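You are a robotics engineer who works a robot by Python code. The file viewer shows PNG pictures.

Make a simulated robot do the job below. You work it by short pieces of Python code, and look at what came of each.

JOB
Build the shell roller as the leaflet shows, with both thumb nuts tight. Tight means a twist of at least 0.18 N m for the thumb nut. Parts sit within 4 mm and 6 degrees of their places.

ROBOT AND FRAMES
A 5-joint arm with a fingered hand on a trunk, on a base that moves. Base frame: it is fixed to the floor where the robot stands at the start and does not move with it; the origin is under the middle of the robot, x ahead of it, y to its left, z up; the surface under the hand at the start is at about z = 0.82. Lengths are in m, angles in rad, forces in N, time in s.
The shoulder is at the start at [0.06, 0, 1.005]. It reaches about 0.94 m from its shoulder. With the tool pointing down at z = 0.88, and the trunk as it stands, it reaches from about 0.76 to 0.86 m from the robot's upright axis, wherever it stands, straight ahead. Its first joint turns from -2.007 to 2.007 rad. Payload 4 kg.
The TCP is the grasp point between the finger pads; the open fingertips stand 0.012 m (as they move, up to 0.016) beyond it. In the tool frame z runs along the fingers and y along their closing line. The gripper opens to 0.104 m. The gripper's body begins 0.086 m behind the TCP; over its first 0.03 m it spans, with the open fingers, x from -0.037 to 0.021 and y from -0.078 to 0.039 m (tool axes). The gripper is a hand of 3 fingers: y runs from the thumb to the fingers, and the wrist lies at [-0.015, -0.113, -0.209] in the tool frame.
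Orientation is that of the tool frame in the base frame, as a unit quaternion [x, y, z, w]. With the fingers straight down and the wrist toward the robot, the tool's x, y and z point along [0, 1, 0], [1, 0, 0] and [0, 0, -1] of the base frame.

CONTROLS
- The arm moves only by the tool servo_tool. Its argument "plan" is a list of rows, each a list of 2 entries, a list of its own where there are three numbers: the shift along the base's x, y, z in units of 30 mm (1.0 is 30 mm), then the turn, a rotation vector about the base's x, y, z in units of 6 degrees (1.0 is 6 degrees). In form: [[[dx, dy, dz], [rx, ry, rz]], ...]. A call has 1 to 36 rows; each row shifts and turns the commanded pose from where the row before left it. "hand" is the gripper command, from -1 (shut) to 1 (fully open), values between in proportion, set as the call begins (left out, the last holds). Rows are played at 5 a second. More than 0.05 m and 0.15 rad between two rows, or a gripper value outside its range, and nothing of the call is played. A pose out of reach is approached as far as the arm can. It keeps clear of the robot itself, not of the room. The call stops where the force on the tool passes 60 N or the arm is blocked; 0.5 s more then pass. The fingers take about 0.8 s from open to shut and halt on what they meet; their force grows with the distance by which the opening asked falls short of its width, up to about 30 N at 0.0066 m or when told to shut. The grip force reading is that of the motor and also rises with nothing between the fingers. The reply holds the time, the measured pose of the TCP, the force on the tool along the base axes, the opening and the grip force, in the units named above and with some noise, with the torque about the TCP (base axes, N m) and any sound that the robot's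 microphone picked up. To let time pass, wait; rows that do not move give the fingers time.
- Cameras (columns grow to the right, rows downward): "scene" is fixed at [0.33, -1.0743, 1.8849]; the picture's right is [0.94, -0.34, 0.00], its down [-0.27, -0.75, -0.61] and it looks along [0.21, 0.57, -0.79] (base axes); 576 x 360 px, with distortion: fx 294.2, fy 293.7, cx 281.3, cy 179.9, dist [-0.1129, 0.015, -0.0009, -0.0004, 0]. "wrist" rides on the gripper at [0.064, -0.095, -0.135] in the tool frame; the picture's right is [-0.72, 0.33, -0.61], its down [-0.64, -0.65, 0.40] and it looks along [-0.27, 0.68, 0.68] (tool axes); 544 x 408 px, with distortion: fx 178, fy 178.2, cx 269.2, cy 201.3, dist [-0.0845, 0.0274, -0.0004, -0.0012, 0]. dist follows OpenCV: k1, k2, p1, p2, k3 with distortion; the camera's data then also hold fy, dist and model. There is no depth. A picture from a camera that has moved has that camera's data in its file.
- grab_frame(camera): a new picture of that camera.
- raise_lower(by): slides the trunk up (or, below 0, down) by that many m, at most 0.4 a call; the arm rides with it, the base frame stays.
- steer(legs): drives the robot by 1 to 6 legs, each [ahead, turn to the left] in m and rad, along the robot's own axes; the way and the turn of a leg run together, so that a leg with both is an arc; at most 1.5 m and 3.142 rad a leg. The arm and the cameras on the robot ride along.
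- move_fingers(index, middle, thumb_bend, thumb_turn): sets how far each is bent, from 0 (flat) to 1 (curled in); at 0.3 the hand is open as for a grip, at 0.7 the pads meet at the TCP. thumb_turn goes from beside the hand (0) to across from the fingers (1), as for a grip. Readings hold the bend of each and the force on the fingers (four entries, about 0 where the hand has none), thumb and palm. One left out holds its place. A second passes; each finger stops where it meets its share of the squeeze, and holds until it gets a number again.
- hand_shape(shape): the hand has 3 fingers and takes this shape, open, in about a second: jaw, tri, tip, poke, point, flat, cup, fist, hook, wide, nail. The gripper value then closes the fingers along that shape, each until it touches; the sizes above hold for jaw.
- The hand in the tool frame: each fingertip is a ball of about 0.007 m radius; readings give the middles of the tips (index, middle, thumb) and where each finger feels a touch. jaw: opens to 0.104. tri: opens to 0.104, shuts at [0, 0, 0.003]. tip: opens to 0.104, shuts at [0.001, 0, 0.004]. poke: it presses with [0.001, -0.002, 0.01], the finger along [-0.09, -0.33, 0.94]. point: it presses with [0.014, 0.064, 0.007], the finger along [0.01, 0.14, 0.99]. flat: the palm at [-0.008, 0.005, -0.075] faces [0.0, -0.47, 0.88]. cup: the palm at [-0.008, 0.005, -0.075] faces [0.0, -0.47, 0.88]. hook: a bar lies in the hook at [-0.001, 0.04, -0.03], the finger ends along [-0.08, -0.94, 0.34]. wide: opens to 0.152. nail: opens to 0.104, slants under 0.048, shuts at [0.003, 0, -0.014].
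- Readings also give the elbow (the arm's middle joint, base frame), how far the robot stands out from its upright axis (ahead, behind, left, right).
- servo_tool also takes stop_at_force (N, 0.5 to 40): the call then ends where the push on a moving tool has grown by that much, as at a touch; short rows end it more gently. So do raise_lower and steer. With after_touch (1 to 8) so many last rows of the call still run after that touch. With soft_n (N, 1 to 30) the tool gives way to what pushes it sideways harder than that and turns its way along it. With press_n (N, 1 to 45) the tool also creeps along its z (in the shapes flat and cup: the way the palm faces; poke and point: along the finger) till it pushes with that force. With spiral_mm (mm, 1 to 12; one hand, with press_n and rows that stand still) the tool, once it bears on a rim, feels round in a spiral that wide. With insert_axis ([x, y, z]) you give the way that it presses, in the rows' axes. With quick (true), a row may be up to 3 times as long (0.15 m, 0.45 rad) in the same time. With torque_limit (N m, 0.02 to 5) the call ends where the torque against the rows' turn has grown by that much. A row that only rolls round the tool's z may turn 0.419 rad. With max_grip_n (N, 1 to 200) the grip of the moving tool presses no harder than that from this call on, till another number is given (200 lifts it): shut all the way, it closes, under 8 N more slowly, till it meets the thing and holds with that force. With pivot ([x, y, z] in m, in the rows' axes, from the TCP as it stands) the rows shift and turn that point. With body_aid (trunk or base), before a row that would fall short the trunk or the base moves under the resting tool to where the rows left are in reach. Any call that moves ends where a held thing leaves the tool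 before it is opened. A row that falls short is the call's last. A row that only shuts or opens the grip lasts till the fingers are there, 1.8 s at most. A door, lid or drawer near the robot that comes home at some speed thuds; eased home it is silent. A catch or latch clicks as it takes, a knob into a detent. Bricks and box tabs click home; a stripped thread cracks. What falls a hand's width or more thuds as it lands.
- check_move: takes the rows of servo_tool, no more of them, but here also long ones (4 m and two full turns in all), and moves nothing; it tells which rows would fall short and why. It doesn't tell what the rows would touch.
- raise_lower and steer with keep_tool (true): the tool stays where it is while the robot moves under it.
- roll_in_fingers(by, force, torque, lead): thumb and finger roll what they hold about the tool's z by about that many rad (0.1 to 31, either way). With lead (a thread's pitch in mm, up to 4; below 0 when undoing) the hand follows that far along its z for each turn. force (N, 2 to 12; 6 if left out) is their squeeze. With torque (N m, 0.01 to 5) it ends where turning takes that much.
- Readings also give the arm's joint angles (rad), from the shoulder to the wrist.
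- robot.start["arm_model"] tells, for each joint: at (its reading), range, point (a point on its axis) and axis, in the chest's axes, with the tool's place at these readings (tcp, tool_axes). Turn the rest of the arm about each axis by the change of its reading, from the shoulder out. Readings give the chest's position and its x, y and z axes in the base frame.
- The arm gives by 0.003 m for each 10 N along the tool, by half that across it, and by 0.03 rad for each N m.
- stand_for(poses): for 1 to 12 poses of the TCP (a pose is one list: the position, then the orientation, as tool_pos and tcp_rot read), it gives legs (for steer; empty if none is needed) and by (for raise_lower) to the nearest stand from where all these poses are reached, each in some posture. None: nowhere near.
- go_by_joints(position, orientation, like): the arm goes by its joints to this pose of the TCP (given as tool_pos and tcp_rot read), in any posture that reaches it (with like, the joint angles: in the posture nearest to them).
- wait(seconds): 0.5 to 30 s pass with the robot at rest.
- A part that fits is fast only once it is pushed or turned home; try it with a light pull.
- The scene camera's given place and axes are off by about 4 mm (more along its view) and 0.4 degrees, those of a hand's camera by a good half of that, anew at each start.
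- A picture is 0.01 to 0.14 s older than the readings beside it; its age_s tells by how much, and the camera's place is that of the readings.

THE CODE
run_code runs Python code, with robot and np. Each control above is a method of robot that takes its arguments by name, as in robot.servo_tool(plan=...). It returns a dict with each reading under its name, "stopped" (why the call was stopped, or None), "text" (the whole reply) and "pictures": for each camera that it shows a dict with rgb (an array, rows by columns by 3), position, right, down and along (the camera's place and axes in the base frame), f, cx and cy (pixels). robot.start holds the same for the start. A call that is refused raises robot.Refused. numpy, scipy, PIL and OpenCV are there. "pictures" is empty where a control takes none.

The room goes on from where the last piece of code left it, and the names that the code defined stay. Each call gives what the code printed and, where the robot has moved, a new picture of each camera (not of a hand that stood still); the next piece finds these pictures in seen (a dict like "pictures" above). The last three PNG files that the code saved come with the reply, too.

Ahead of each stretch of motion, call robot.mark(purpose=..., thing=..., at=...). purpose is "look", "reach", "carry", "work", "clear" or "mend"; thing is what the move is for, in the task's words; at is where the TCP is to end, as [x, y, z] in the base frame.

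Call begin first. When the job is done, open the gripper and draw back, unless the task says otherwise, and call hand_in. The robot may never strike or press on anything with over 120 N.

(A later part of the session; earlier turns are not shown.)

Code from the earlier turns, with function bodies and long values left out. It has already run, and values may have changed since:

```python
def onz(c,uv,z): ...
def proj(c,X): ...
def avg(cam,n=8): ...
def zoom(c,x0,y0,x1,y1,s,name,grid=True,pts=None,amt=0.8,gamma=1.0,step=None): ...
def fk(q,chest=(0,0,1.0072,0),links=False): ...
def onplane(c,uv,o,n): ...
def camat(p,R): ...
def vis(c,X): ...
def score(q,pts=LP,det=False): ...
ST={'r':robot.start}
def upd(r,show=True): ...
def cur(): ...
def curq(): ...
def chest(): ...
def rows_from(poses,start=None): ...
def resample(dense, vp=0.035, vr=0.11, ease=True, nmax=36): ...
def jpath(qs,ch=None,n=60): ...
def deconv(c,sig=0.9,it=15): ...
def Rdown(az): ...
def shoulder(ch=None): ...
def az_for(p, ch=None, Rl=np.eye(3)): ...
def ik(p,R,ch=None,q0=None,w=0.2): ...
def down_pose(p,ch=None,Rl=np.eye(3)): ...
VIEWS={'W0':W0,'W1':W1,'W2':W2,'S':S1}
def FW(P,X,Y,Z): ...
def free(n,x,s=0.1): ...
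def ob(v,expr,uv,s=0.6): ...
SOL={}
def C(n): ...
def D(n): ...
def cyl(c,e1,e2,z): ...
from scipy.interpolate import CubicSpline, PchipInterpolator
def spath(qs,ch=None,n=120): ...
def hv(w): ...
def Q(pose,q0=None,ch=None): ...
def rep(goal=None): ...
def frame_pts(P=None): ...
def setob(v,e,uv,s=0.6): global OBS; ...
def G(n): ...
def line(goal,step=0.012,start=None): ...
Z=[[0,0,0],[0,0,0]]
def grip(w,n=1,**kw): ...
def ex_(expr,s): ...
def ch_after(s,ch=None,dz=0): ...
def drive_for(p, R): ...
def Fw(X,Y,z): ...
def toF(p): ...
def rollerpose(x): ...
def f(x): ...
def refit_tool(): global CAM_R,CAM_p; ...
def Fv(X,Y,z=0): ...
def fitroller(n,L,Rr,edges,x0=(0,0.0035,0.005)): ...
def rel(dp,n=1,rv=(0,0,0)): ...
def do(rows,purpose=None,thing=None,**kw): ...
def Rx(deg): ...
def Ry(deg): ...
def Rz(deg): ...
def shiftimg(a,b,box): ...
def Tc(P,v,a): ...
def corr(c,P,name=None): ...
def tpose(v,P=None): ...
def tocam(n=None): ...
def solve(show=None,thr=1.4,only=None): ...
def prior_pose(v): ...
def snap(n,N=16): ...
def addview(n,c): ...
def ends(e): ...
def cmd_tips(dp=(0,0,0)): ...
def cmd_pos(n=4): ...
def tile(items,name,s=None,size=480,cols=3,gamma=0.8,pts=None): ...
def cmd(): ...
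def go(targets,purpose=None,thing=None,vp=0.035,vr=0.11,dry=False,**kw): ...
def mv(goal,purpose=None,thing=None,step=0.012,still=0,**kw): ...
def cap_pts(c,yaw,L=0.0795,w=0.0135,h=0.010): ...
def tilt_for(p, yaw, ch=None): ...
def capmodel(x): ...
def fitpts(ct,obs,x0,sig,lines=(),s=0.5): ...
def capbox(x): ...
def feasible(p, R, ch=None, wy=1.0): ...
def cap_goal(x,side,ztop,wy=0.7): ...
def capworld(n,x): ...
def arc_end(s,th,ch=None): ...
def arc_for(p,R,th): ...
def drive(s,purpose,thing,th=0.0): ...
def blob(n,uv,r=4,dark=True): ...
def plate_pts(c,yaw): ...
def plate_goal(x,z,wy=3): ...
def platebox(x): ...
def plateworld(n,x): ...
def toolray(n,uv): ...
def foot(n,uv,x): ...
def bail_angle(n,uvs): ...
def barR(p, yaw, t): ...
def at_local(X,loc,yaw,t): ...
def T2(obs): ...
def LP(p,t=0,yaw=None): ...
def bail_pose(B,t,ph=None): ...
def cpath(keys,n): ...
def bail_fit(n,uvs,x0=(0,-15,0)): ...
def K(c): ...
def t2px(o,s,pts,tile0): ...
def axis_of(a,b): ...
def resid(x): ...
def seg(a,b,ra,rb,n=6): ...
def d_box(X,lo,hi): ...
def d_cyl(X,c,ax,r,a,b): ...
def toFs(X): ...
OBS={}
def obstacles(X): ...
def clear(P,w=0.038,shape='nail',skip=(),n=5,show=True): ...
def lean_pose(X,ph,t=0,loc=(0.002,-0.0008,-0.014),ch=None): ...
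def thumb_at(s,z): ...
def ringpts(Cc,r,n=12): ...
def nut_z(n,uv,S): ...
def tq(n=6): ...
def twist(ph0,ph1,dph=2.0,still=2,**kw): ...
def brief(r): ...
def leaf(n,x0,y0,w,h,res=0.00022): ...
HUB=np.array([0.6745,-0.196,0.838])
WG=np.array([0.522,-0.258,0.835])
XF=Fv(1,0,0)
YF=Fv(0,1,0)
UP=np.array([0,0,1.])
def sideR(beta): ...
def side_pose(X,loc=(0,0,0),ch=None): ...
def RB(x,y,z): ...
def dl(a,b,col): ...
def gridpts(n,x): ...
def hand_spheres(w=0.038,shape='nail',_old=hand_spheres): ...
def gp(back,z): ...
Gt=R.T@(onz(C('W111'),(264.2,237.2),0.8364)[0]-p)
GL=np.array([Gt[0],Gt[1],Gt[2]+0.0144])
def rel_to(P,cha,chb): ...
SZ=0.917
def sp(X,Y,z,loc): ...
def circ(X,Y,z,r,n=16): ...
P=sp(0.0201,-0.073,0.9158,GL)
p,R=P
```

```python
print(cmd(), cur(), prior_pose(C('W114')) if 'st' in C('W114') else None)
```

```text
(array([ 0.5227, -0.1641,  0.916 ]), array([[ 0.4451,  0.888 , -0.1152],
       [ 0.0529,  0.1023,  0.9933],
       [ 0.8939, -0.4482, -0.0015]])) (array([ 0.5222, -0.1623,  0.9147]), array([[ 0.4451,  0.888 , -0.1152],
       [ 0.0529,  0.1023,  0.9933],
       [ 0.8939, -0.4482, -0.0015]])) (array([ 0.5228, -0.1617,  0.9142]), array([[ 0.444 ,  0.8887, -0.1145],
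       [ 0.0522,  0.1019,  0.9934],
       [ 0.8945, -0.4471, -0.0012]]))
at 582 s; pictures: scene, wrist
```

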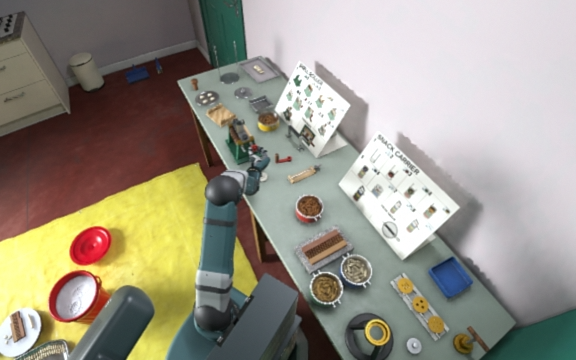

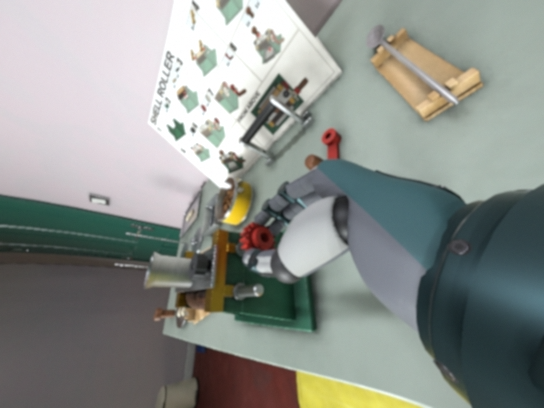

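```python
r=mv([sp(0.0204,-0.096,0.9167,GL),sp(0.0204,-0.071,0.9167,GL)],'carry','red gear',step=0.004,stop_at_force=5)
p,R=cur(); print('gear inner face',toF(p+R@GL), 'F',np.array(r['wrist_force'])@np.c_[XF,YF,UP], r['fingertips'], r['finger forces'])
c=snap('W115'); c2=dict(c); c2['rgbf']=c['d']
zoom(c2,190,190,330,330,7,'a.png',pts=proj(c,np.r_[[p+R@Gt],circ(0.02,-0.087,0.916,0.004,8)]),amt=0.3,gamma=0.7)
```

```text
t 584.9 stop=stopped in row 9: the force on the tool changed by as much as was asked; the commanded pose now lies on the row's line, as far along as the tool got p=[ 0.5187 -0.1348  0.9159] F=[0.6, -3.2, -2.9] T=[-0.03, 0.0, -0.05] w=0.0272 g=5.9 err mm [ 0.7 -2.1  0.5] deg [ 0.1  0.4 -0.1]
   > touch: [[0.0056, 0.0132, 0.0036], [-0.0054, 0.014, 0.0046], [-0.0012, -0.0166, 0.0023]]
   > heard: snap
   > stopped in row 9: the force on the tool changed by as much as was asked; the commanded pose now lies on the row's line, as far along as the tool got
gear inner face [ 0.0209 -0.0731  0.9173] F [ 0.235  -3.2473 -2.9   ] [[0.0089, 0.0175, 0.0038], [-0.0091, 0.0176, 0.0042], [-0.0012, -0.0225, 0.0021]] [3.1, 4.5, 0.1, 0.0, 5.2, 0.0]
at 585 s; pictures: scene, wrist, a.png
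```

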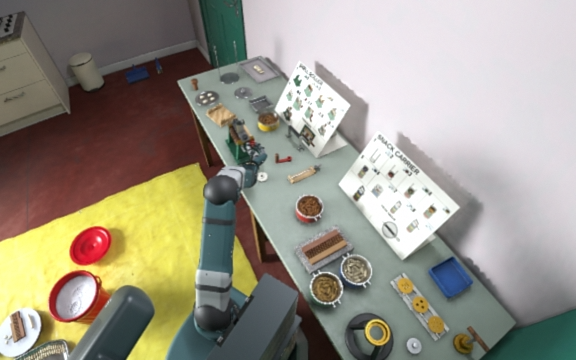

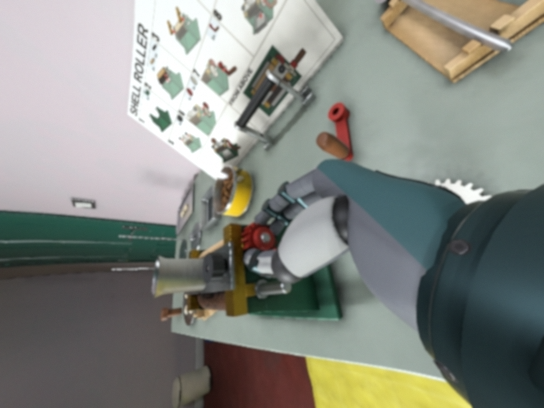

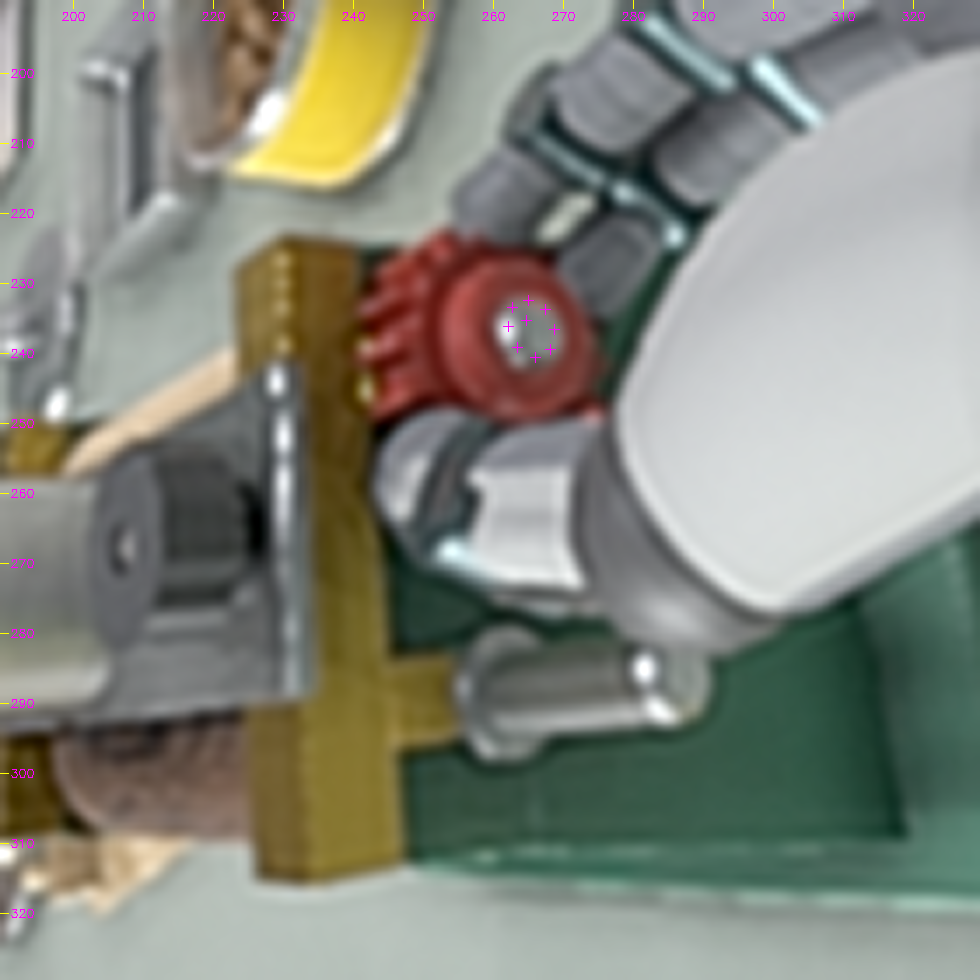

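```python
print(WG, HUB, OBS['wgear'], OBS['crankh'], OBS['crankhub'])
Xg=np.array([0.522,-0.258,0.835])
for n in list(VIEWS.keys())[-24:]:
    c=C(n); uv=proj(c,Xg)[0]; print(n,uv.round(0),np.linalg.norm(np.array(c['position'])-Xg).round(3), np.array(c['position']).round(3))
```

```text
[ 0.522 -0.258  0.835] [ 0.6745 -0.196   0.838 ] ((0.522, -0.258, 0), (0, 0, 1), 0.027, 0.82, 0.836) ((0.615, -0.192, 0), (0, 0, 1), 0.01, 0.82, 0.887) ((0.674, -0.196, 0), (0, 0, 1), 0.011, 0.82, 0.841)
W93 [-10000. -10000.] 0.651 [ 0.69  -0.847  1.056]
W94 [-10000. -10000.] 0.633 [ 0.699 -0.851  0.969]
W95 [-10000. -10000.] 0.629 [ 0.699 -0.851  0.951]
W96 [273. 383.] 0.425 [ 0.382 -0.011  1.151]
W97 [304. 409.] 0.404 [0.369 0.006 1.099]
W98 [312. 413.] 0.392 [0.37  0.006 1.083]
W99 [314. 416.] 0.389 [0.371 0.006 1.078]
W100 [314. 415.] 0.39 [0.369 0.006 1.078]
W101 [156. 549.] 0.358 [ 0.347 -0.027  1.045]
W102 [375. 361.] 0.395 [0.382 0.012 1.087]
W103 [352. 387.] 0.395 [0.375 0.012 1.083]
W104 [378. 362.] 0.399 [0.382 0.016 1.089]
W105 [217. 495.] 0.369 [ 0.351 -0.016  1.055]
S10 [261. 175.] 1.344 [ 0.328 -1.073  1.886]
W106 [1145. 8917.] 0.467 [0.464 0.148 1.058]
W107 [ 70722. 351509.] 0.443 [0.468 0.155 0.986]
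W108 [161302. 770896.] 0.442 [0.47  0.157 0.98 ]
W109 [ 31184. 124850.] 0.429 [0.448 0.141 0.976]
W110 [143471. 548070.] 0.433 [0.455 0.149 0.966]
W111 [156177. 597324.] 0.432 [0.457 0.149 0.966]
W112 [21661. 97965.] 0.441 [0.455 0.149 0.992]
W113 [442. 291.] 0.321 [ 0.463 -0.32   1.144]
W114 [404. 234.] 0.187 [ 0.483 -0.301  1.013]
W115 [438. 210.] 0.187 [ 0.491 -0.272  1.019]
at 585 s; pictures: none, as the robot has not moved
```

```python
ring=np.array([[0.522+0.027*np.cos(a),-0.258+0.027*np.sin(a),0.831] for a in np.linspace(0,2*np.pi,24,endpoint=False)]+[[0.522,-0.258,0.835]])
tile([('W96',Xg,22),('W102',Xg,22),('W104',Xg,22),('W103',Xg,22),('W115',Xg,45),('W113',Xg,30)],'a.png',pts=ring,gamma=1.2)
```

```text
at 585 s; pictures: a.png
```

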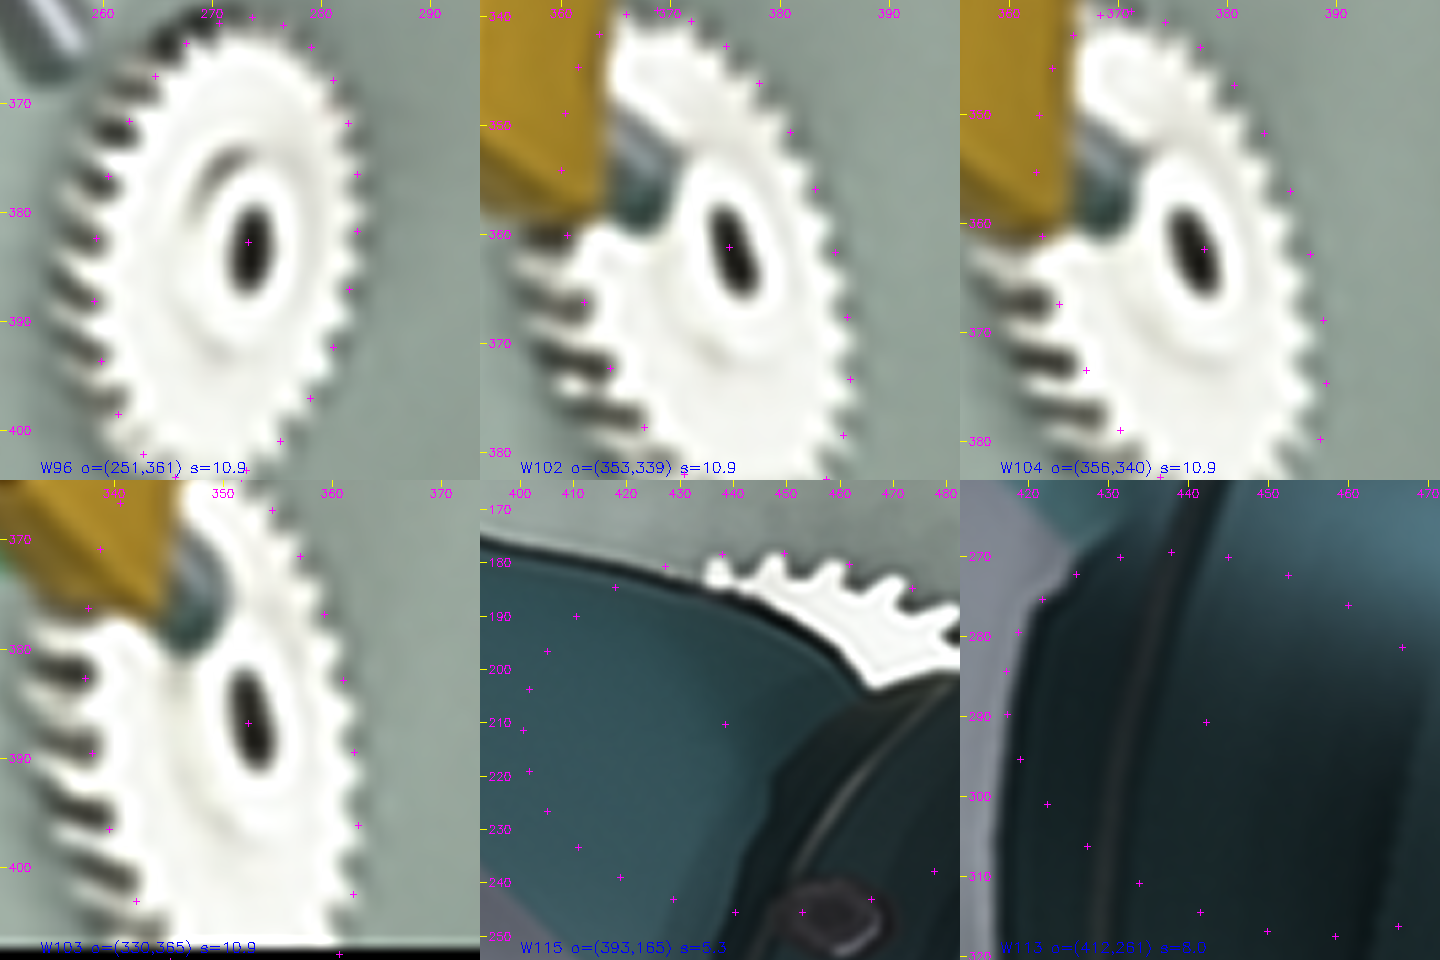

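```python
OBS['rgear']=(Fw(0.0205,0,0.917),YF,0.0195,-0.082,-0.072); OBS['rhub']=(Fw(0.0205,0,0.917),YF,0.0105,-0.087,-0.072)
Pa=sp(0.0204,-0.097,0.9167,GL)
clear(sp(0.0204,-0.073,0.9167,GL),0.040,'tri',n=6)
Pg=down_pose([0.522,-0.258,0.832]); Pab=down_pose([0.522,-0.258,0.865])
print(Pg[1], ik(*Pg)[0], ik(*Pa)[0])
clear(Pg,0.075,'tri',n=6)
Pb=sp(0.0204,-0.125,0.92,GL)
s=Pa; qs=[ik(*s)[0]]
for t in [Pb,down_pose([0.524,-0.252,0.895]),Pab]: qs.append(Q(t,qs[-1]))
poses=resample(spath(qs),0.03,0.11)
for P in poses: print(P[0].round(3), clear(P,0.072,'tri',n=2,show=False)[:2])
```

```text
[(-1.9, 'thumb', 'rgear'), (3.5, 'middle', 'wall'), (3.6, 'index', 'rgear'), (4.0, 'middle', 'rgear'), (4.5, 'thumb', 'wall'), (5.1, 'thumb', 'plate')]
[[-0.8652  0.5014  0.    ]
 [ 0.5014  0.8652  0.    ]
 [ 0.      0.     -1.    ]] [ 1.2053  0.6516  1.6567  0.1876 -0.0001] [ 1.1507  0.7511  1.7857 -0.6724  1.9837]
[(-1.0, 'index', 'table'), (-1.0, 'middle', 'table'), (0.0, 'thumb', 'table'), (10.5, 'thumb', 'wgear'), (10.9, 'index', 'wgear'), (11.0, 'middle', 'wgear')]
[ 0.522 -0.172  0.916] [(14.3, 'thumb', 'shaft'), (24.9, 'index', 'crankh')]
[ 0.524 -0.186  0.919] [(25.3, 'thumb', 'shaft'), (28.4, 'index', 'crankh')]
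[ 0.526 -0.185  0.921] [(23.1, 'thumb', 'shaft'), (25.8, 'middle', 'crankh')]
[ 0.527 -0.182  0.918] [(19.3, 'thumb', 'shaft'), (23.9, 'middle', 'crankh')]
[ 0.527 -0.181  0.915] [(17.1, 'thumb', 'shaft'), (22.5, 'middle', 'crankh')]
[ 0.528 -0.18   0.911] [(17.0, 'thumb', 'shaft'), (21.7, 'middle', 'crankh')]
[ 0.528 -0.18   0.907] [(18.9, 'thumb', 'shaft'), (21.4, 'middle', 'crankh')]
[ 0.528 -0.181  0.903] [(21.5, 'middle', 'crankh'), (23.0, 'thumb', 'shaft')]
[ 0.528 -0.182  0.899] [(21.7, 'middle', 'crankh'), (28.6, 'thumb', 'shaft')]
[ 0.527 -0.185  0.896] [(22.0, 'middle', 'crankh'), (35.3, 'thumb', 'shaft')]
[ 0.527 -0.188  0.893] [(22.8, 'middle', 'crankh'), (36.7, 'index', 'crankh')]
[ 0.527 -0.192  0.891] [(23.8, 'middle', 'crankh'), (37.9, 'index', 'crankh')]
[ 0.526 -0.197  0.889] [(25.3, 'middle', 'crankh'), (39.3, 'index', 'crankh')]
[ 0.526 -0.203  0.887] [(27.1, 'middle', 'crankh'), (40.4, 'thumb', 'wgear')]
[ 0.526 -0.21   0.887] [(28.9, 'middle', 'crankh'), (37.1, 'thumb', 'wgear')]
[ 0.525 -0.217  0.887] [(31.4, 'middle', 'crankh'), (36.0, 'thumb', 'wgear')]
[ 0.525 -0.224  0.887] [(34.4, 'middle', 'crankh'), (37.0, 'thumb', 'wgear')]
[ 0.524 -0.232  0.889] [(38.2, 'middle', 'crankh'), (39.5, 'thumb', 'wgear')]
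[ 0.524 -0.241  0.891] [(42.7, 'middle', 'crankh'), (43.2, 'thumb', 'wgear')]
[ 0.524 -0.25   0.894] [(47.8, 'middle', 'crankh'), (48.4, 'thumb', 'wgear')]
[ 0.523 -0.257  0.878] [(35.0, 'index', 'wgear'), (35.0, 'middle', 'wgear')]
[ 0.522 -0.258  0.865] [(22.9, 'index', 'wgear'), (23.0, 'middle', 'wgear')]
at 585 s; pictures: none, as the robot has not moved
```

```python
from scipy.optimize import least_squares
def wpath(keys,ch=None,n=60,wr=0.12):
    ch=chest() if ch is None else ch
    qs=[ik(*keys[0],ch=ch)[0]]
    for t in keys[1:]: qs.append(Q(t,qs[-1],ch))
    qs=np.array(qs); ps=np.array([k[0] for k in keys]); W=np.c_[qs[:,1]+qs[:,2]+qs[:,3],qs[:,4]]
    d=np.r_[0,np.cumsum(np.sqrt(np.linalg.norm(np.diff(ps,axis=0),axis=1)+wr*np.linalg.norm(np.diff(W,axis=0),axis=1)+1e-6))]
    Y=np.c_[ps,W]
    f=PchipInterpolator(d,Y) if len(qs)>2 else (lambda t: Y[0]+(Y[1]-Y[0])*t/d[-1])
    q=qs[0][:3].copy(); out=[]
    for t in np.linspace(0,d[-1],n):
        y=f(t); full=lambda a: np.r_[a,y[3]-a[1]-a[2],y[4]]
        q=least_squares(lambda a: fk(full(a),ch)[0]-y[:3],q).x; out.append(fk(full(q),ch))
    return out
def wgo(keys,purpose=None,thing=None,vp=0.03,vr=0.11,dry=None,**kw):
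    s=cmd(); poses=resample(wpath([s]+list(keys)),vp,vr); rows=rows_from(poses,s)
    if dry:
        for P in poses: print(P[0].round(3), clear(P,*dry,n=2,show=False)[:3])
        print(robot.check_move(plan=rows[:36])['text'][:400]); return poses
    if purpose: robot.mark(purpose=purpose,thing=thing,at=list(map(float,poses[-1][0])))
    for i in range(0,len(rows),36):
        r=upd(robot.servo_tool(plan=rows[i:i+36],**kw),False)
        if r['stopped']: break
    rep(poses[-1]); return r
poses=resample(wpath([Pa,down_pose([0.522,-0.258,0.868])]),0.03,0.11)
for P in poses: print(P[0].round(3), clear(P,0.072,'tri',n=2,show=False)[:2])
```

```text
[ 0.521 -0.161  0.914] [(7.0, 'thumb', 'shaft'), (24.8, 'thumb', 'rgear')]
[ 0.521 -0.165  0.912] [(4.5, 'thumb', 'shaft'), (25.4, 'index', 'crankh')]
[ 0.521 -0.17   0.91 ] [(5.3, 'thumb', 'shaft'), (25.6, 'index', 'crankh')]
[ 0.521 -0.175  0.908] [(10.0, 'thumb', 'shaft'), (25.1, 'middle', 'crankh')]
[ 0.521 -0.18   0.905] [(15.8, 'thumb', 'shaft'), (24.8, 'middle', 'crankh')]
[ 0.521 -0.186  0.903] [(22.2, 'thumb', 'shaft'), (25.3, 'middle', 'crankh')]
[ 0.521 -0.191  0.9  ] [(26.4, 'middle', 'crankh'), (29.6, 'thumb', 'shaft')]
[ 0.521 -0.196  0.898] [(27.0, 'middle', 'crankh'), (32.6, 'index', 'crankh')]
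[ 0.521 -0.201  0.895] [(27.9, 'middle', 'crankh'), (33.8, 'index', 'crankh')]
[ 0.522 -0.206  0.893] [(28.9, 'middle', 'crankh'), (35.0, 'index', 'crankh')]
[ 0.522 -0.211  0.89 ] [(30.0, 'middle', 'crankh'), (36.2, 'index', 'crankh')]
[ 0.522 -0.216  0.888] [(31.1, 'middle', 'crankh'), (37.4, 'index', 'crankh')]
[ 0.522 -0.221  0.885] [(32.3, 'middle', 'crankh'), (38.9, 'index', 'crankh')]
[ 0.522 -0.227  0.883] [(33.6, 'middle', 'crankh'), (35.3, 'thumb', 'wgear')]
[ 0.522 -0.232  0.881] [(32.0, 'thumb', 'wgear'), (35.1, 'middle', 'crankh')]
[ 0.522 -0.237  0.878] [(29.3, 'thumb', 'wgear'), (36.7, 'middle', 'crankh')]
[ 0.522 -0.242  0.876] [(27.3, 'thumb', 'wgear'), (38.7, 'middle', 'crankh')]
[ 0.522 -0.247  0.873] [(25.9, 'thumb', 'wgear'), (35.2, 'middle', 'wgear')]
[ 0.522 -0.252  0.871] [(25.4, 'thumb', 'wgear'), (31.1, 'middle', 'wgear')]
[ 0.522 -0.256  0.869] [(25.7, 'thumb', 'wgear'), (27.6, 'middle', 'wgear')]
[ 0.522 -0.258  0.868] [(25.5, 'index', 'wgear'), (25.5, 'middle', 'wgear')]
at 585 s; pictures: none, as the robot has not moved
```

```python
Pa=sp(0.0204,-0.108,0.9175,GL)
robot.mark(purpose='clear',thing='red gear',at=list(map(float,Pa[0])))
s=cmd(); rows=[Z]+rows_from(line(Pa,0.014,s),s)
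r=upd(robot.servo_tool(plan=rows,hand=hv(0.043)),False); rep(Pa)
r=wgo([down_pose([0.522,-0.258,0.868])],'reach','white gear',hand=hv(0.072))
c=snap('W116')
tile([('W116',Xg,50),('W116',Fw(0,-0.08,0.917),50)],'a.png',pts=ring,gamma=1.2,cols=2,size=600)
print(r['fingertips'])
```

```text
t 586.8 stop=None p=[ 0.5234 -0.17    0.9173] F=[0.0, 0.1, 0.0] T=[0.02, 0.0, 0.01] w=0.0410 g=0.1 err mm [ 1.1 -0.5  0.9] deg [ 0.  -0.2  0. ]
t 591.2 stop=None p=[ 0.5216 -0.2576  0.869 ] F=[0.4, 0.3, 0.9] T=[0.01, -0.01, 0.01] w=0.0747 g=0.3 err mm [-0.4  0.4  1. ] deg [-0.2  0.1  0.1]
[[0.0084, 0.0429, 0.0038], [-0.0097, 0.0428, 0.0034], [0.0, -0.0454, 0.0023]]
at 591 s; pictures: scene, wrist, a.png
```

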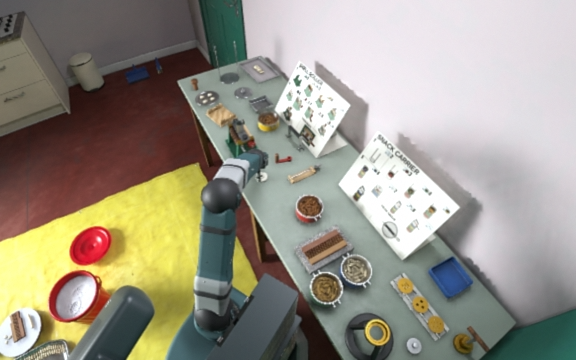

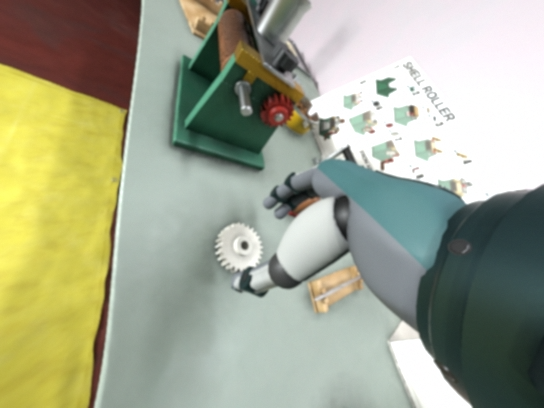

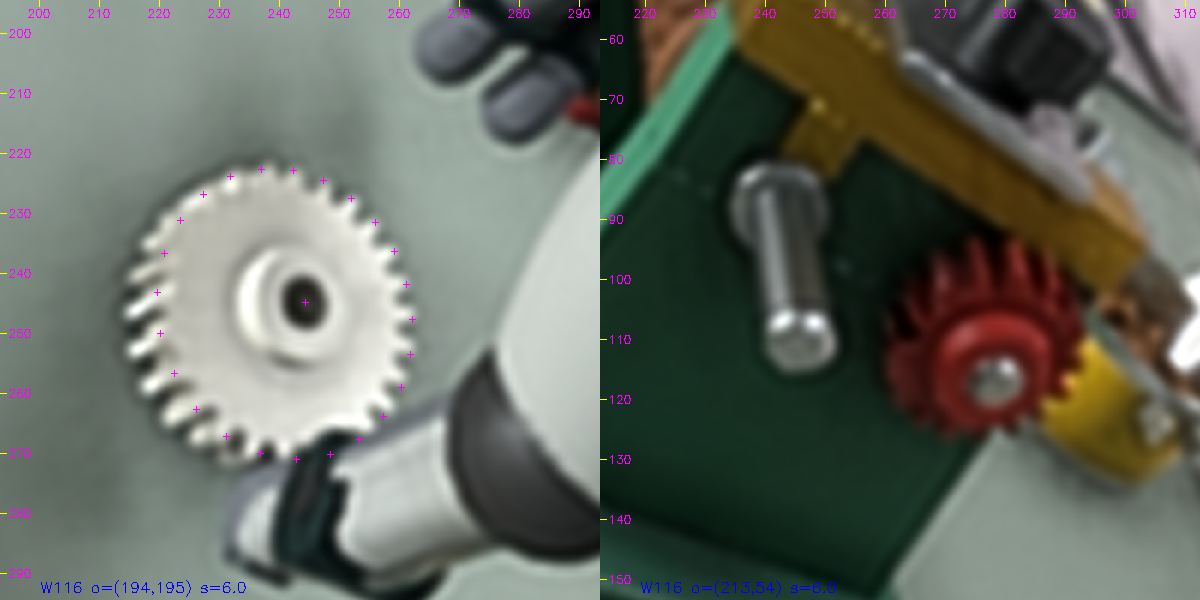

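```python
Rg=down_pose([0.522,-0.258,0.836])[1]
pg=np.array([0.522,-0.258,0.836])+Rg@np.array([0,0.0015,0])
r=mv(down_pose(pg),'reach','white gear',step=0.012,hand=hv(0.066))
r=do([Z]*2,press_n=4)
r=grip(0.042,n=3,press_n=4,max_grip_n=6)
print(r.get('touch'))
c=snap('W117'); p,R=cur()
tile([('W117',Xg,50)],'a.png',pts=ring,gamma=1.2,cols=1,size=700)
```

```text
t 592.3 stop=None p=[ 0.5242 -0.257   0.8367] F=[0.2, -0.2, 0.0] T=[-0.03, -0.02, 0.01] w=0.0648 g=0.0 err mm [ 1.4 -0.3  0.7] deg [ 0.3 -0.2 -0.2]
t 593.1 stop=None p=[ 0.5232 -0.2573  0.8348] F=[0.3, -0.1, -0.2] T=[0.02, 0.03, 0.01] w=0.0647 g=0.2
   > mean force: [-0.23, 0.28, -0.1]
   F-frame [ 0.0133 -0.2054  0.8348] tips [[0.0092, 0.0401, 0.004], [-0.0095, 0.0404, 0.0034], [-0.0002, -0.0413, 0.0024]] [0.0, 0.0, 0.1, 0.0, 0.0, 0.0]
t 595.2 stop=None p=[ 0.5231 -0.2577  0.833 ] F=[1.1, -0.7, 3.8] T=[0.04, 0.01, 0.0] w=0.0446 g=5.6
   > mean force: [0.7, -0.16, 3.94]
   > touch: [[0.0081, 0.0239, 0.0045], [-0.0061, 0.024, 0.0036], [0.0004, -0.0237, 0.0024]]
[[0.0086, 0.0297, 0.0033], [-0.0089, 0.0282, 0.0031], [0.0004, -0.0299, 0.0029]] [3.2, 2.3, 0.0, 0.1, 5.3, 0.1]
[[0.0081, 0.0239, 0.0045], [-0.0061, 0.024, 0.0036], [0.0004, -0.0237, 0.0024]]
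at 595 s; pictures: scene, wrist, a.png
```

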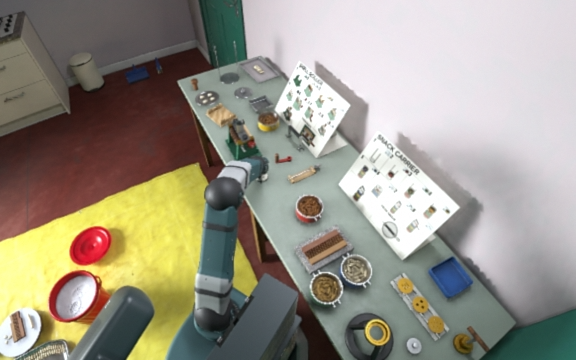

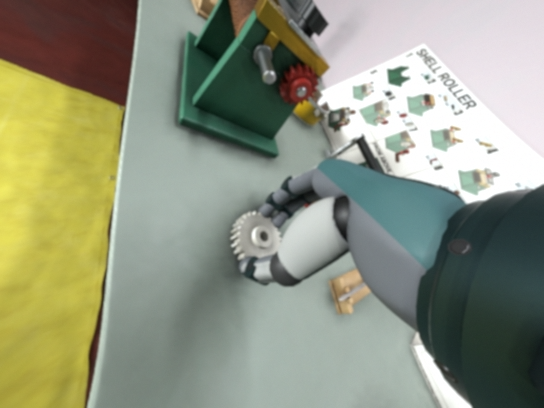

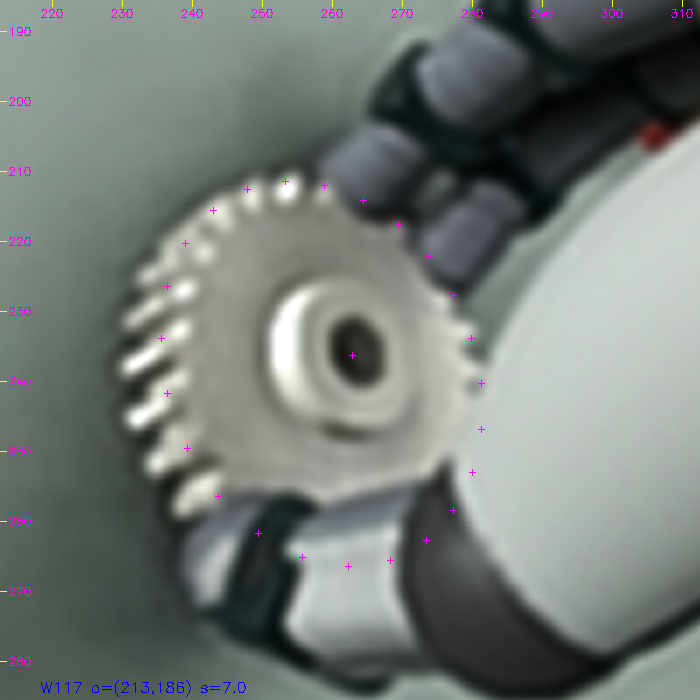

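```python
c=C('W117'); p,R=tpose('W117')
Xh=np.array(onz(c,(263.6,235.7),0.8358)).reshape(-1)[:3]; Wt=R.T@(Xh-p); print(Xh,Wt)
Xb,res=T2([('W117',(263.6,235.7)),('W116',(244.3,244.7))]); print(Xb,res)
WL=np.array([Wt[0],Wt[1],0.0108]); print(WL)
# front shaft from the new views
tile([('W116',Fw(-0.0225,-0.09,0.916),25),('W117',Fw(-0.0225,-0.09,0.916),25)],'a.png',pts=np.r_[circ(-0.0225,-0.1025,0.915,0.004,8),circ(-0.0225,-0.073,0.9155,0.0065,8)],cols=2,size=600)
P,b=side_pose(Fw(-0.0225,-0.083,0.916),WL); print(b); clear(P,0.0446,'tri',n=8,skip=('wgear',))
```

```text
[ 0.5223 -0.2576  0.8358] [ 0.0006 -0.0003 -0.0029]
[ 0.5183 -0.2595  0.8409] [[-0.0, -0.0], [0.0, 0.0]]
[ 0.0006 -0.0003  0.0108]
48.25214911142892
[(1.0, 'index', 'rgear'), (4.0, 'index', 'rhub'), (11.1, 'index', 'shaft'), (14.3, 'index', 'wall'), (14.3, 'middle', 'wall'), (14.5, 'middle', 'rgear'), (15.4, 'thumb', 'wall'), (18.1, 'thumb', 'shaft')]
at 595 s; pictures: a.png
```

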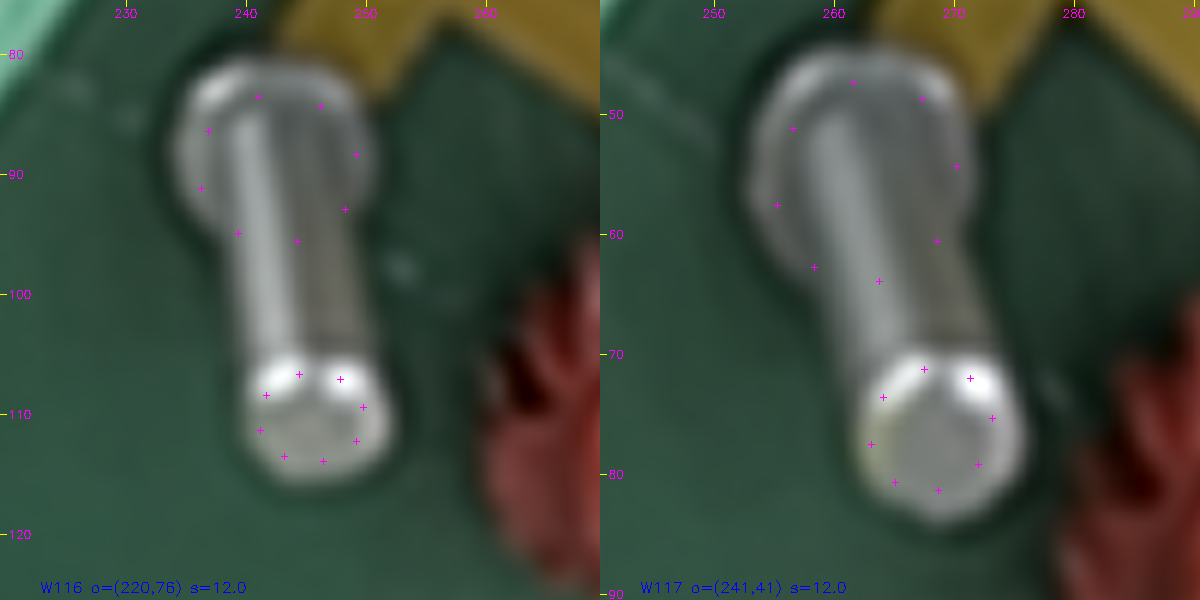

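```python
OBS.pop('wgear',None)
GP=np.array([[WL[0]+0.027*np.cos(a),WL[1]+0.027*np.sin(a),z] for a in np.linspace(0,2*np.pi,24,endpoint=False) for z in (0.001,0.011)]+[[WL[0]+0.012*np.cos(a),WL[1]+0.012*np.sin(a),0.011] for a in np.linspace(0,2*np.pi,8,endpoint=False)])
def pclear(P,pts): 
    o=obstacles(P[0]+pts@P[1].T); return sorted((round(float(d.min())*1000,1),k) for k,d in o.items())[:2]
p,R=cur()
keys=[down_pose([p[0]-0.003,p[1]+0.004,0.858]),sp(-0.0225,-0.128,0.9155,WL),sp(-0.0225,-0.114,0.916,WL)]
poses=resample(wpath([cmd()]+keys),0.025,0.10)
for P in poses: print(P[0].round(3), clear(P,0.045,'tri',n=2,show=False)[:1],pclear(P,GP))
```

```text
[ 0.522 -0.257  0.841] [(7.8, 'index', 'table')] [(7.7, 'table'), (76.8, 'crankh')]
[ 0.52  -0.253  0.86 ] [(26.7, 'middle', 'table')] [(26.7, 'table'), (76.9, 'crankh')]
[ 0.517 -0.25   0.868] [(35.4, 'middle', 'table')] [(33.5, 'table'), (77.5, 'crankh')]
[ 0.515 -0.247  0.873] [(39.4, 'thumb', 'table')] [(36.3, 'table'), (77.6, 'shaft')]
[ 0.513 -0.245  0.876] [(42.6, 'thumb', 'table')] [(38.3, 'table'), (72.9, 'shaft')]
[ 0.511 -0.243  0.879] [(45.5, 'thumb', 'table')] [(39.8, 'table'), (68.9, 'shaft')]
[ 0.509 -0.241  0.882] [(48.3, 'thumb', 'table')] [(41.1, 'table'), (64.9, 'shaft')]
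[ 0.507 -0.239  0.885] [(50.4, 'middle', 'table')] [(42.3, 'table'), (61.4, 'shaft')]
[ 0.506 -0.237  0.887] [(52.1, 'middle', 'table')] [(43.5, 'table'), (57.3, 'shaft')]
[ 0.504 -0.235  0.89 ] [(53.5, 'middle', 'table')] [(44.5, 'table'), (53.7, 'shaft')]
[ 0.502 -0.233  0.892] [(54.7, 'middle', 'table')] [(45.5, 'table'), (50.5, 'shaft')]
[ 0.501 -0.231  0.894] [(55.7, 'middle', 'table')] [(46.6, 'table'), (47.4, 'shaft')]
[ 0.499 -0.228  0.896] [(56.5, 'middle', 'table')] [(44.9, 'shaft'), (47.8, 'table')]
[ 0.497 -0.226  0.898] [(57.2, 'middle', 'table')] [(42.8, 'shaft'), (49.1, 'table')]
[ 0.496 -0.224  0.9  ] [(57.8, 'middle', 'table')] [(41.3, 'shaft'), (50.5, 'table')]
[ 0.494 -0.222  0.902] [(58.2, 'middle', 'table')] [(40.1, 'shaft'), (51.8, 'table')]
[ 0.492 -0.22   0.904] [(55.2, 'thumb', 'shaft')] [(39.0, 'shaft'), (53.3, 'table')]
[ 0.49  -0.217  0.905] [(51.9, 'thumb', 'shaft')] [(38.1, 'shaft'), (55.0, 'table')]
[ 0.489 -0.215  0.907] [(48.9, 'thumb', 'shaft')] [(37.6, 'shaft'), (54.1, 'rhub')]
[ 0.487 -0.212  0.909] [(46.1, 'thumb', 'shaft')] [(37.3, 'shaft'), (53.0, 'rhub')]
[ 0.485 -0.209  0.911] [(43.5, 'thumb', 'shaft')] [(36.8, 'shaft'), (51.5, 'rhub')]
[ 0.484 -0.205  0.912] [(41.0, 'thumb', 'shaft')] [(34.1, 'shaft'), (49.7, 'rhub')]
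[ 0.482 -0.201  0.914] [(38.2, 'thumb', 'shaft')] [(30.6, 'shaft'), (46.3, 'rhub')]
[ 0.48  -0.192  0.915] [(31.8, 'index', 'shaft')] [(22.8, 'shaft'), (38.4, 'rhub')]
[ 0.478 -0.181  0.915] [(24.5, 'index', 'shaft')] [(12.7, 'shaft'), (27.4, 'rhub')]
at 595 s; pictures: scene, wrist
```

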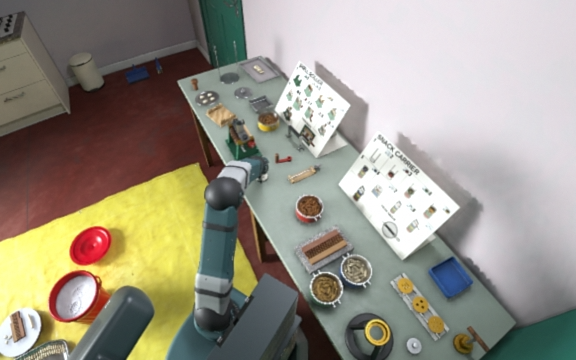

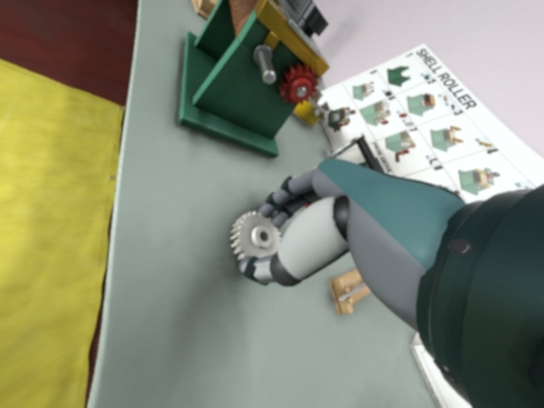

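```python
r=wgo(keys,'carry','white gear',vp=0.02,vr=0.10)
print(r['fingertips'],r['finger forces'])
c=snap('W118'); p,R=tpose('W118'); print('gear inner',toF(p+R@WL))
tile([('W118',p+R@Wt,45)],'a.png',pts=np.r_[[p+R@Wt],circ(-0.0225,-0.1025,0.9155,0.004,8),circ(0.0205,-0.087,0.9165,0.004,8),p+GP[::2]@R.T],cols=1,size=900)
```

```text
t 600.9 stop=None p=[ 0.4789 -0.181   0.917 ] F=[0.1, -0.7, -0.1] T=[0.0, 0.0, 0.0] w=0.0446 g=7.0 err mm [0.5 0.3 1.7] deg [ 0.1 -0.5  0.1]
   > touch: [[0.008, 0.024, 0.004], [-0.0053, 0.0239, 0.0032], [-0.0003, -0.0239, 0.0033]]
[[0.0086, 0.0297, 0.0033], [-0.0089, 0.0282, 0.0031], [0.0004, -0.0299, 0.0029]] [3.2, 2.1, 0.0, 0.0, 5.0, 0.0]
gear inner [-0.0218 -0.1139  0.9178]
at 601 s; pictures: scene, wrist, a.png
```

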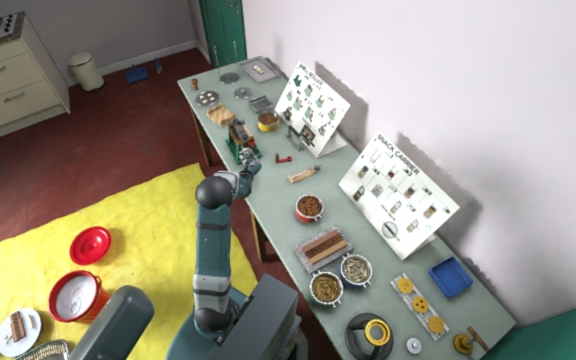

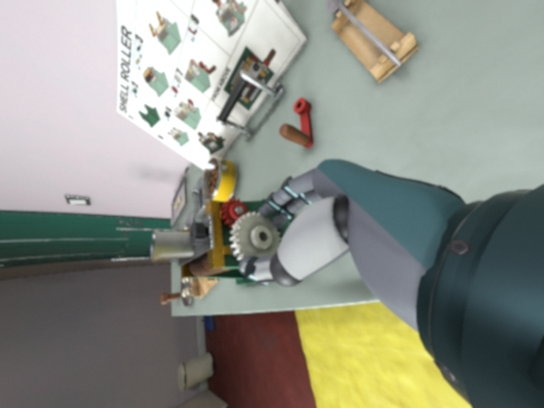

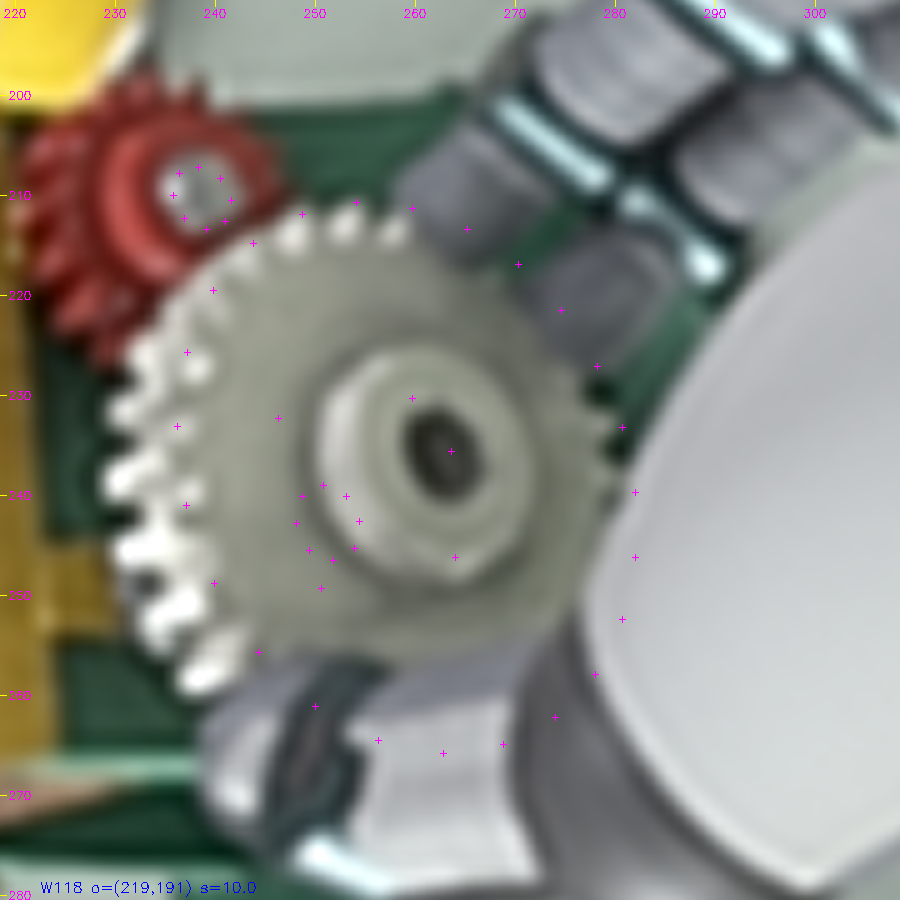

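```python
r=mv([sp(-0.0226,-0.107,0.9154,WL),sp(-0.0226,-0.084,0.9154,WL)],'carry','white gear',step=0.004,stop_at_force=5)
p,R=cur(); print('gear inner face',toF(p+R@WL), 'F',np.array(r['wrist_force'])@np.c_[XF,YF,UP], r['fingertips'], r['finger forces'])
c=snap('W119'); p,R=tpose('W119')
tile([('W119',p+R@Wt,45)],'a.png',pts=np.r_[[p+R@Wt],circ(-0.0225,-0.1025,0.9155,0.004,8),circ(0.0205,-0.087,0.9165,0.004,8)],cols=1,size=900)
```

```text
t 603.0 stop=None p=[ 0.4752 -0.1508  0.9138] F=[0.9, 0.0, 0.7] T=[-0.01, 0.01, -0.01] w=0.0446 g=6.2 err mm [ 0.3  0.7 -0.9] deg [ 0.1  0.2 -0.2]
   > touch: [[0.0084, 0.0245, 0.0039], [-0.006, 0.0241, 0.0043], [0.0002, -0.024, 0.0026]]
gear inner face [-0.0222 -0.0833  0.9145] F [ 0.8942 -0.1016  0.7   ] [[0.0086, 0.0297, 0.0033], [-0.0081, 0.0289, 0.0035], [0.0004, -0.0299, 0.0029]] [3.3, 1.6, 0.0, 0.1, 4.8, 0.0]
at 603 s; pictures: scene, wrist, a.png
```

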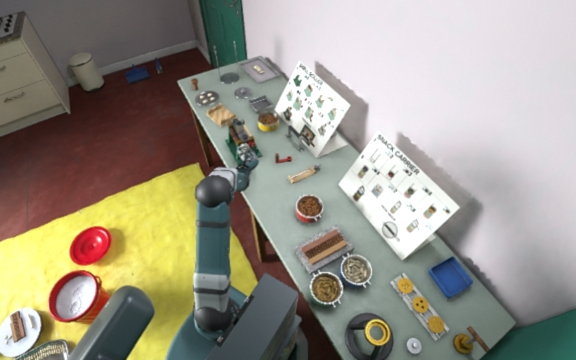

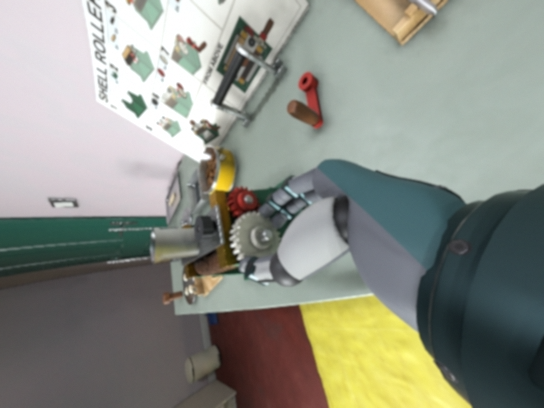

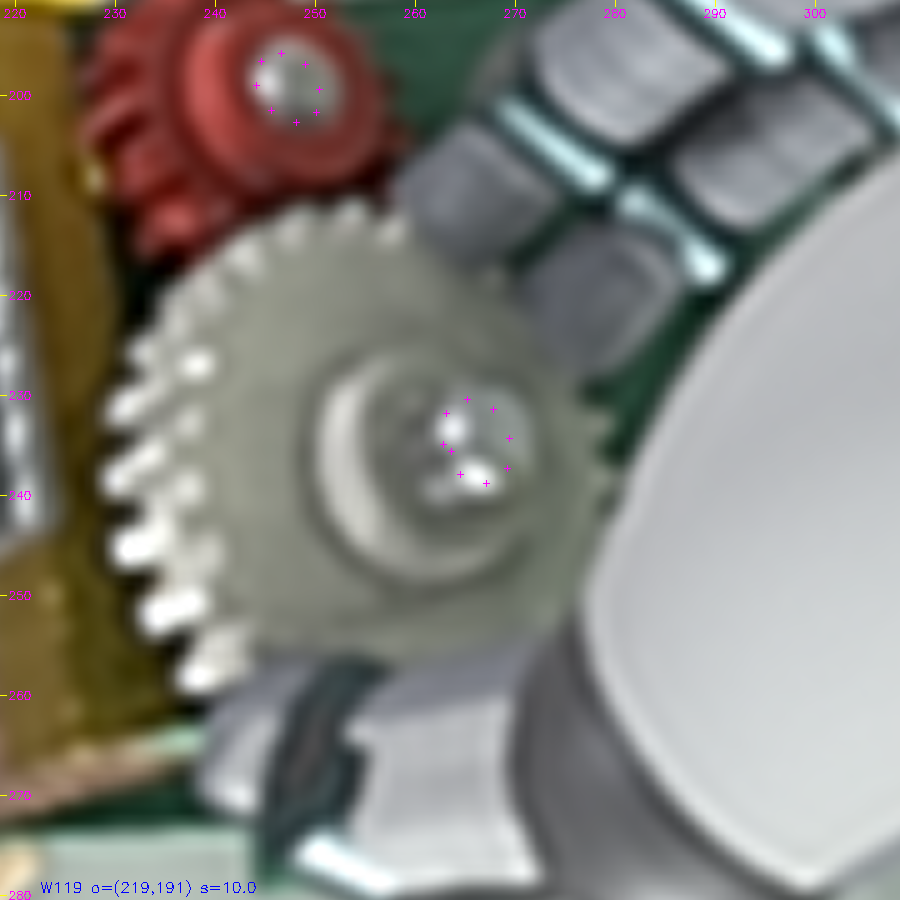

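```python
Pb=sp(-0.0226,-0.097,0.916,WL)
robot.mark(purpose='reach',thing='white gear',at=list(map(float,Pb[0])))
s=cmd(); r=upd(robot.servo_tool(plan=[Z]+rows_from(line(Pb,0.014,s),s),hand=hv(0.054)),False); rep(Pb)
Pe=sp(-0.0226,-0.080,0.916,WL)
robot.mark(purpose='work',thing='white gear',at=list(map(float,Pe[0])))
s=cmd(); r=upd(robot.servo_tool(plan=[Z,Z]+rows_from(line(Pe,0.004,s),s),hand=hv(0.028),stop_at_force=8),False); rep(Pe)
p,R=cur(); print('tip front',toF(p+R@WL), 'F',np.array(r['wrist_force'])@np.c_[XF,YF,UP], r['fingertips'], r['finger forces'])
c=snap('W120'); p,R=tpose('W120')
tile([('W120',p+R@Wt,45)],'a.png',pts=np.r_[circ(-0.0225,-0.087,0.9155,0.0105,8),circ(-0.0225,-0.1025,0.9155,0.004,8),circ(0.0205,-0.087,0.9165,0.0105,8)],cols=1,size=900)
```

```text
t 604.6 stop=None p=[ 0.4767 -0.1646  0.9151] F=[-0.4, -0.7, -0.1] T=[0.02, 0.01, 0.03] w=0.0525 g=0.0 err mm [ 0.3 -0.2 -0.2] deg [-0.3 -0.1 -0.1]
t 607.0 stop=None p=[ 0.4753 -0.1503  0.9156] F=[0.8, -4.4, 0.1] T=[-0.07, 0.0, -0.04] w=0.0297 g=0.1 err mm [ 0.9 -2.7  0.3] deg [-0.   0.1 -0.1]
   > touch: [[0.0099, 0.021, 0.0121], [-0.0125, 0.0177, 0.012], -]
   > heard: snap
tip front [-0.022  -0.0828  0.9163] F [ 0.2982 -4.4622  0.1   ] [[0.0092, 0.0204, 0.0039], [-0.0089, 0.0196, 0.0033], [-0.0009, -0.0218, 0.0029]] [1.3, 3.0, 0.0, 0.0, 0.1, 0.0]
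at 607 s; pictures: scene, wrist, a.png
```

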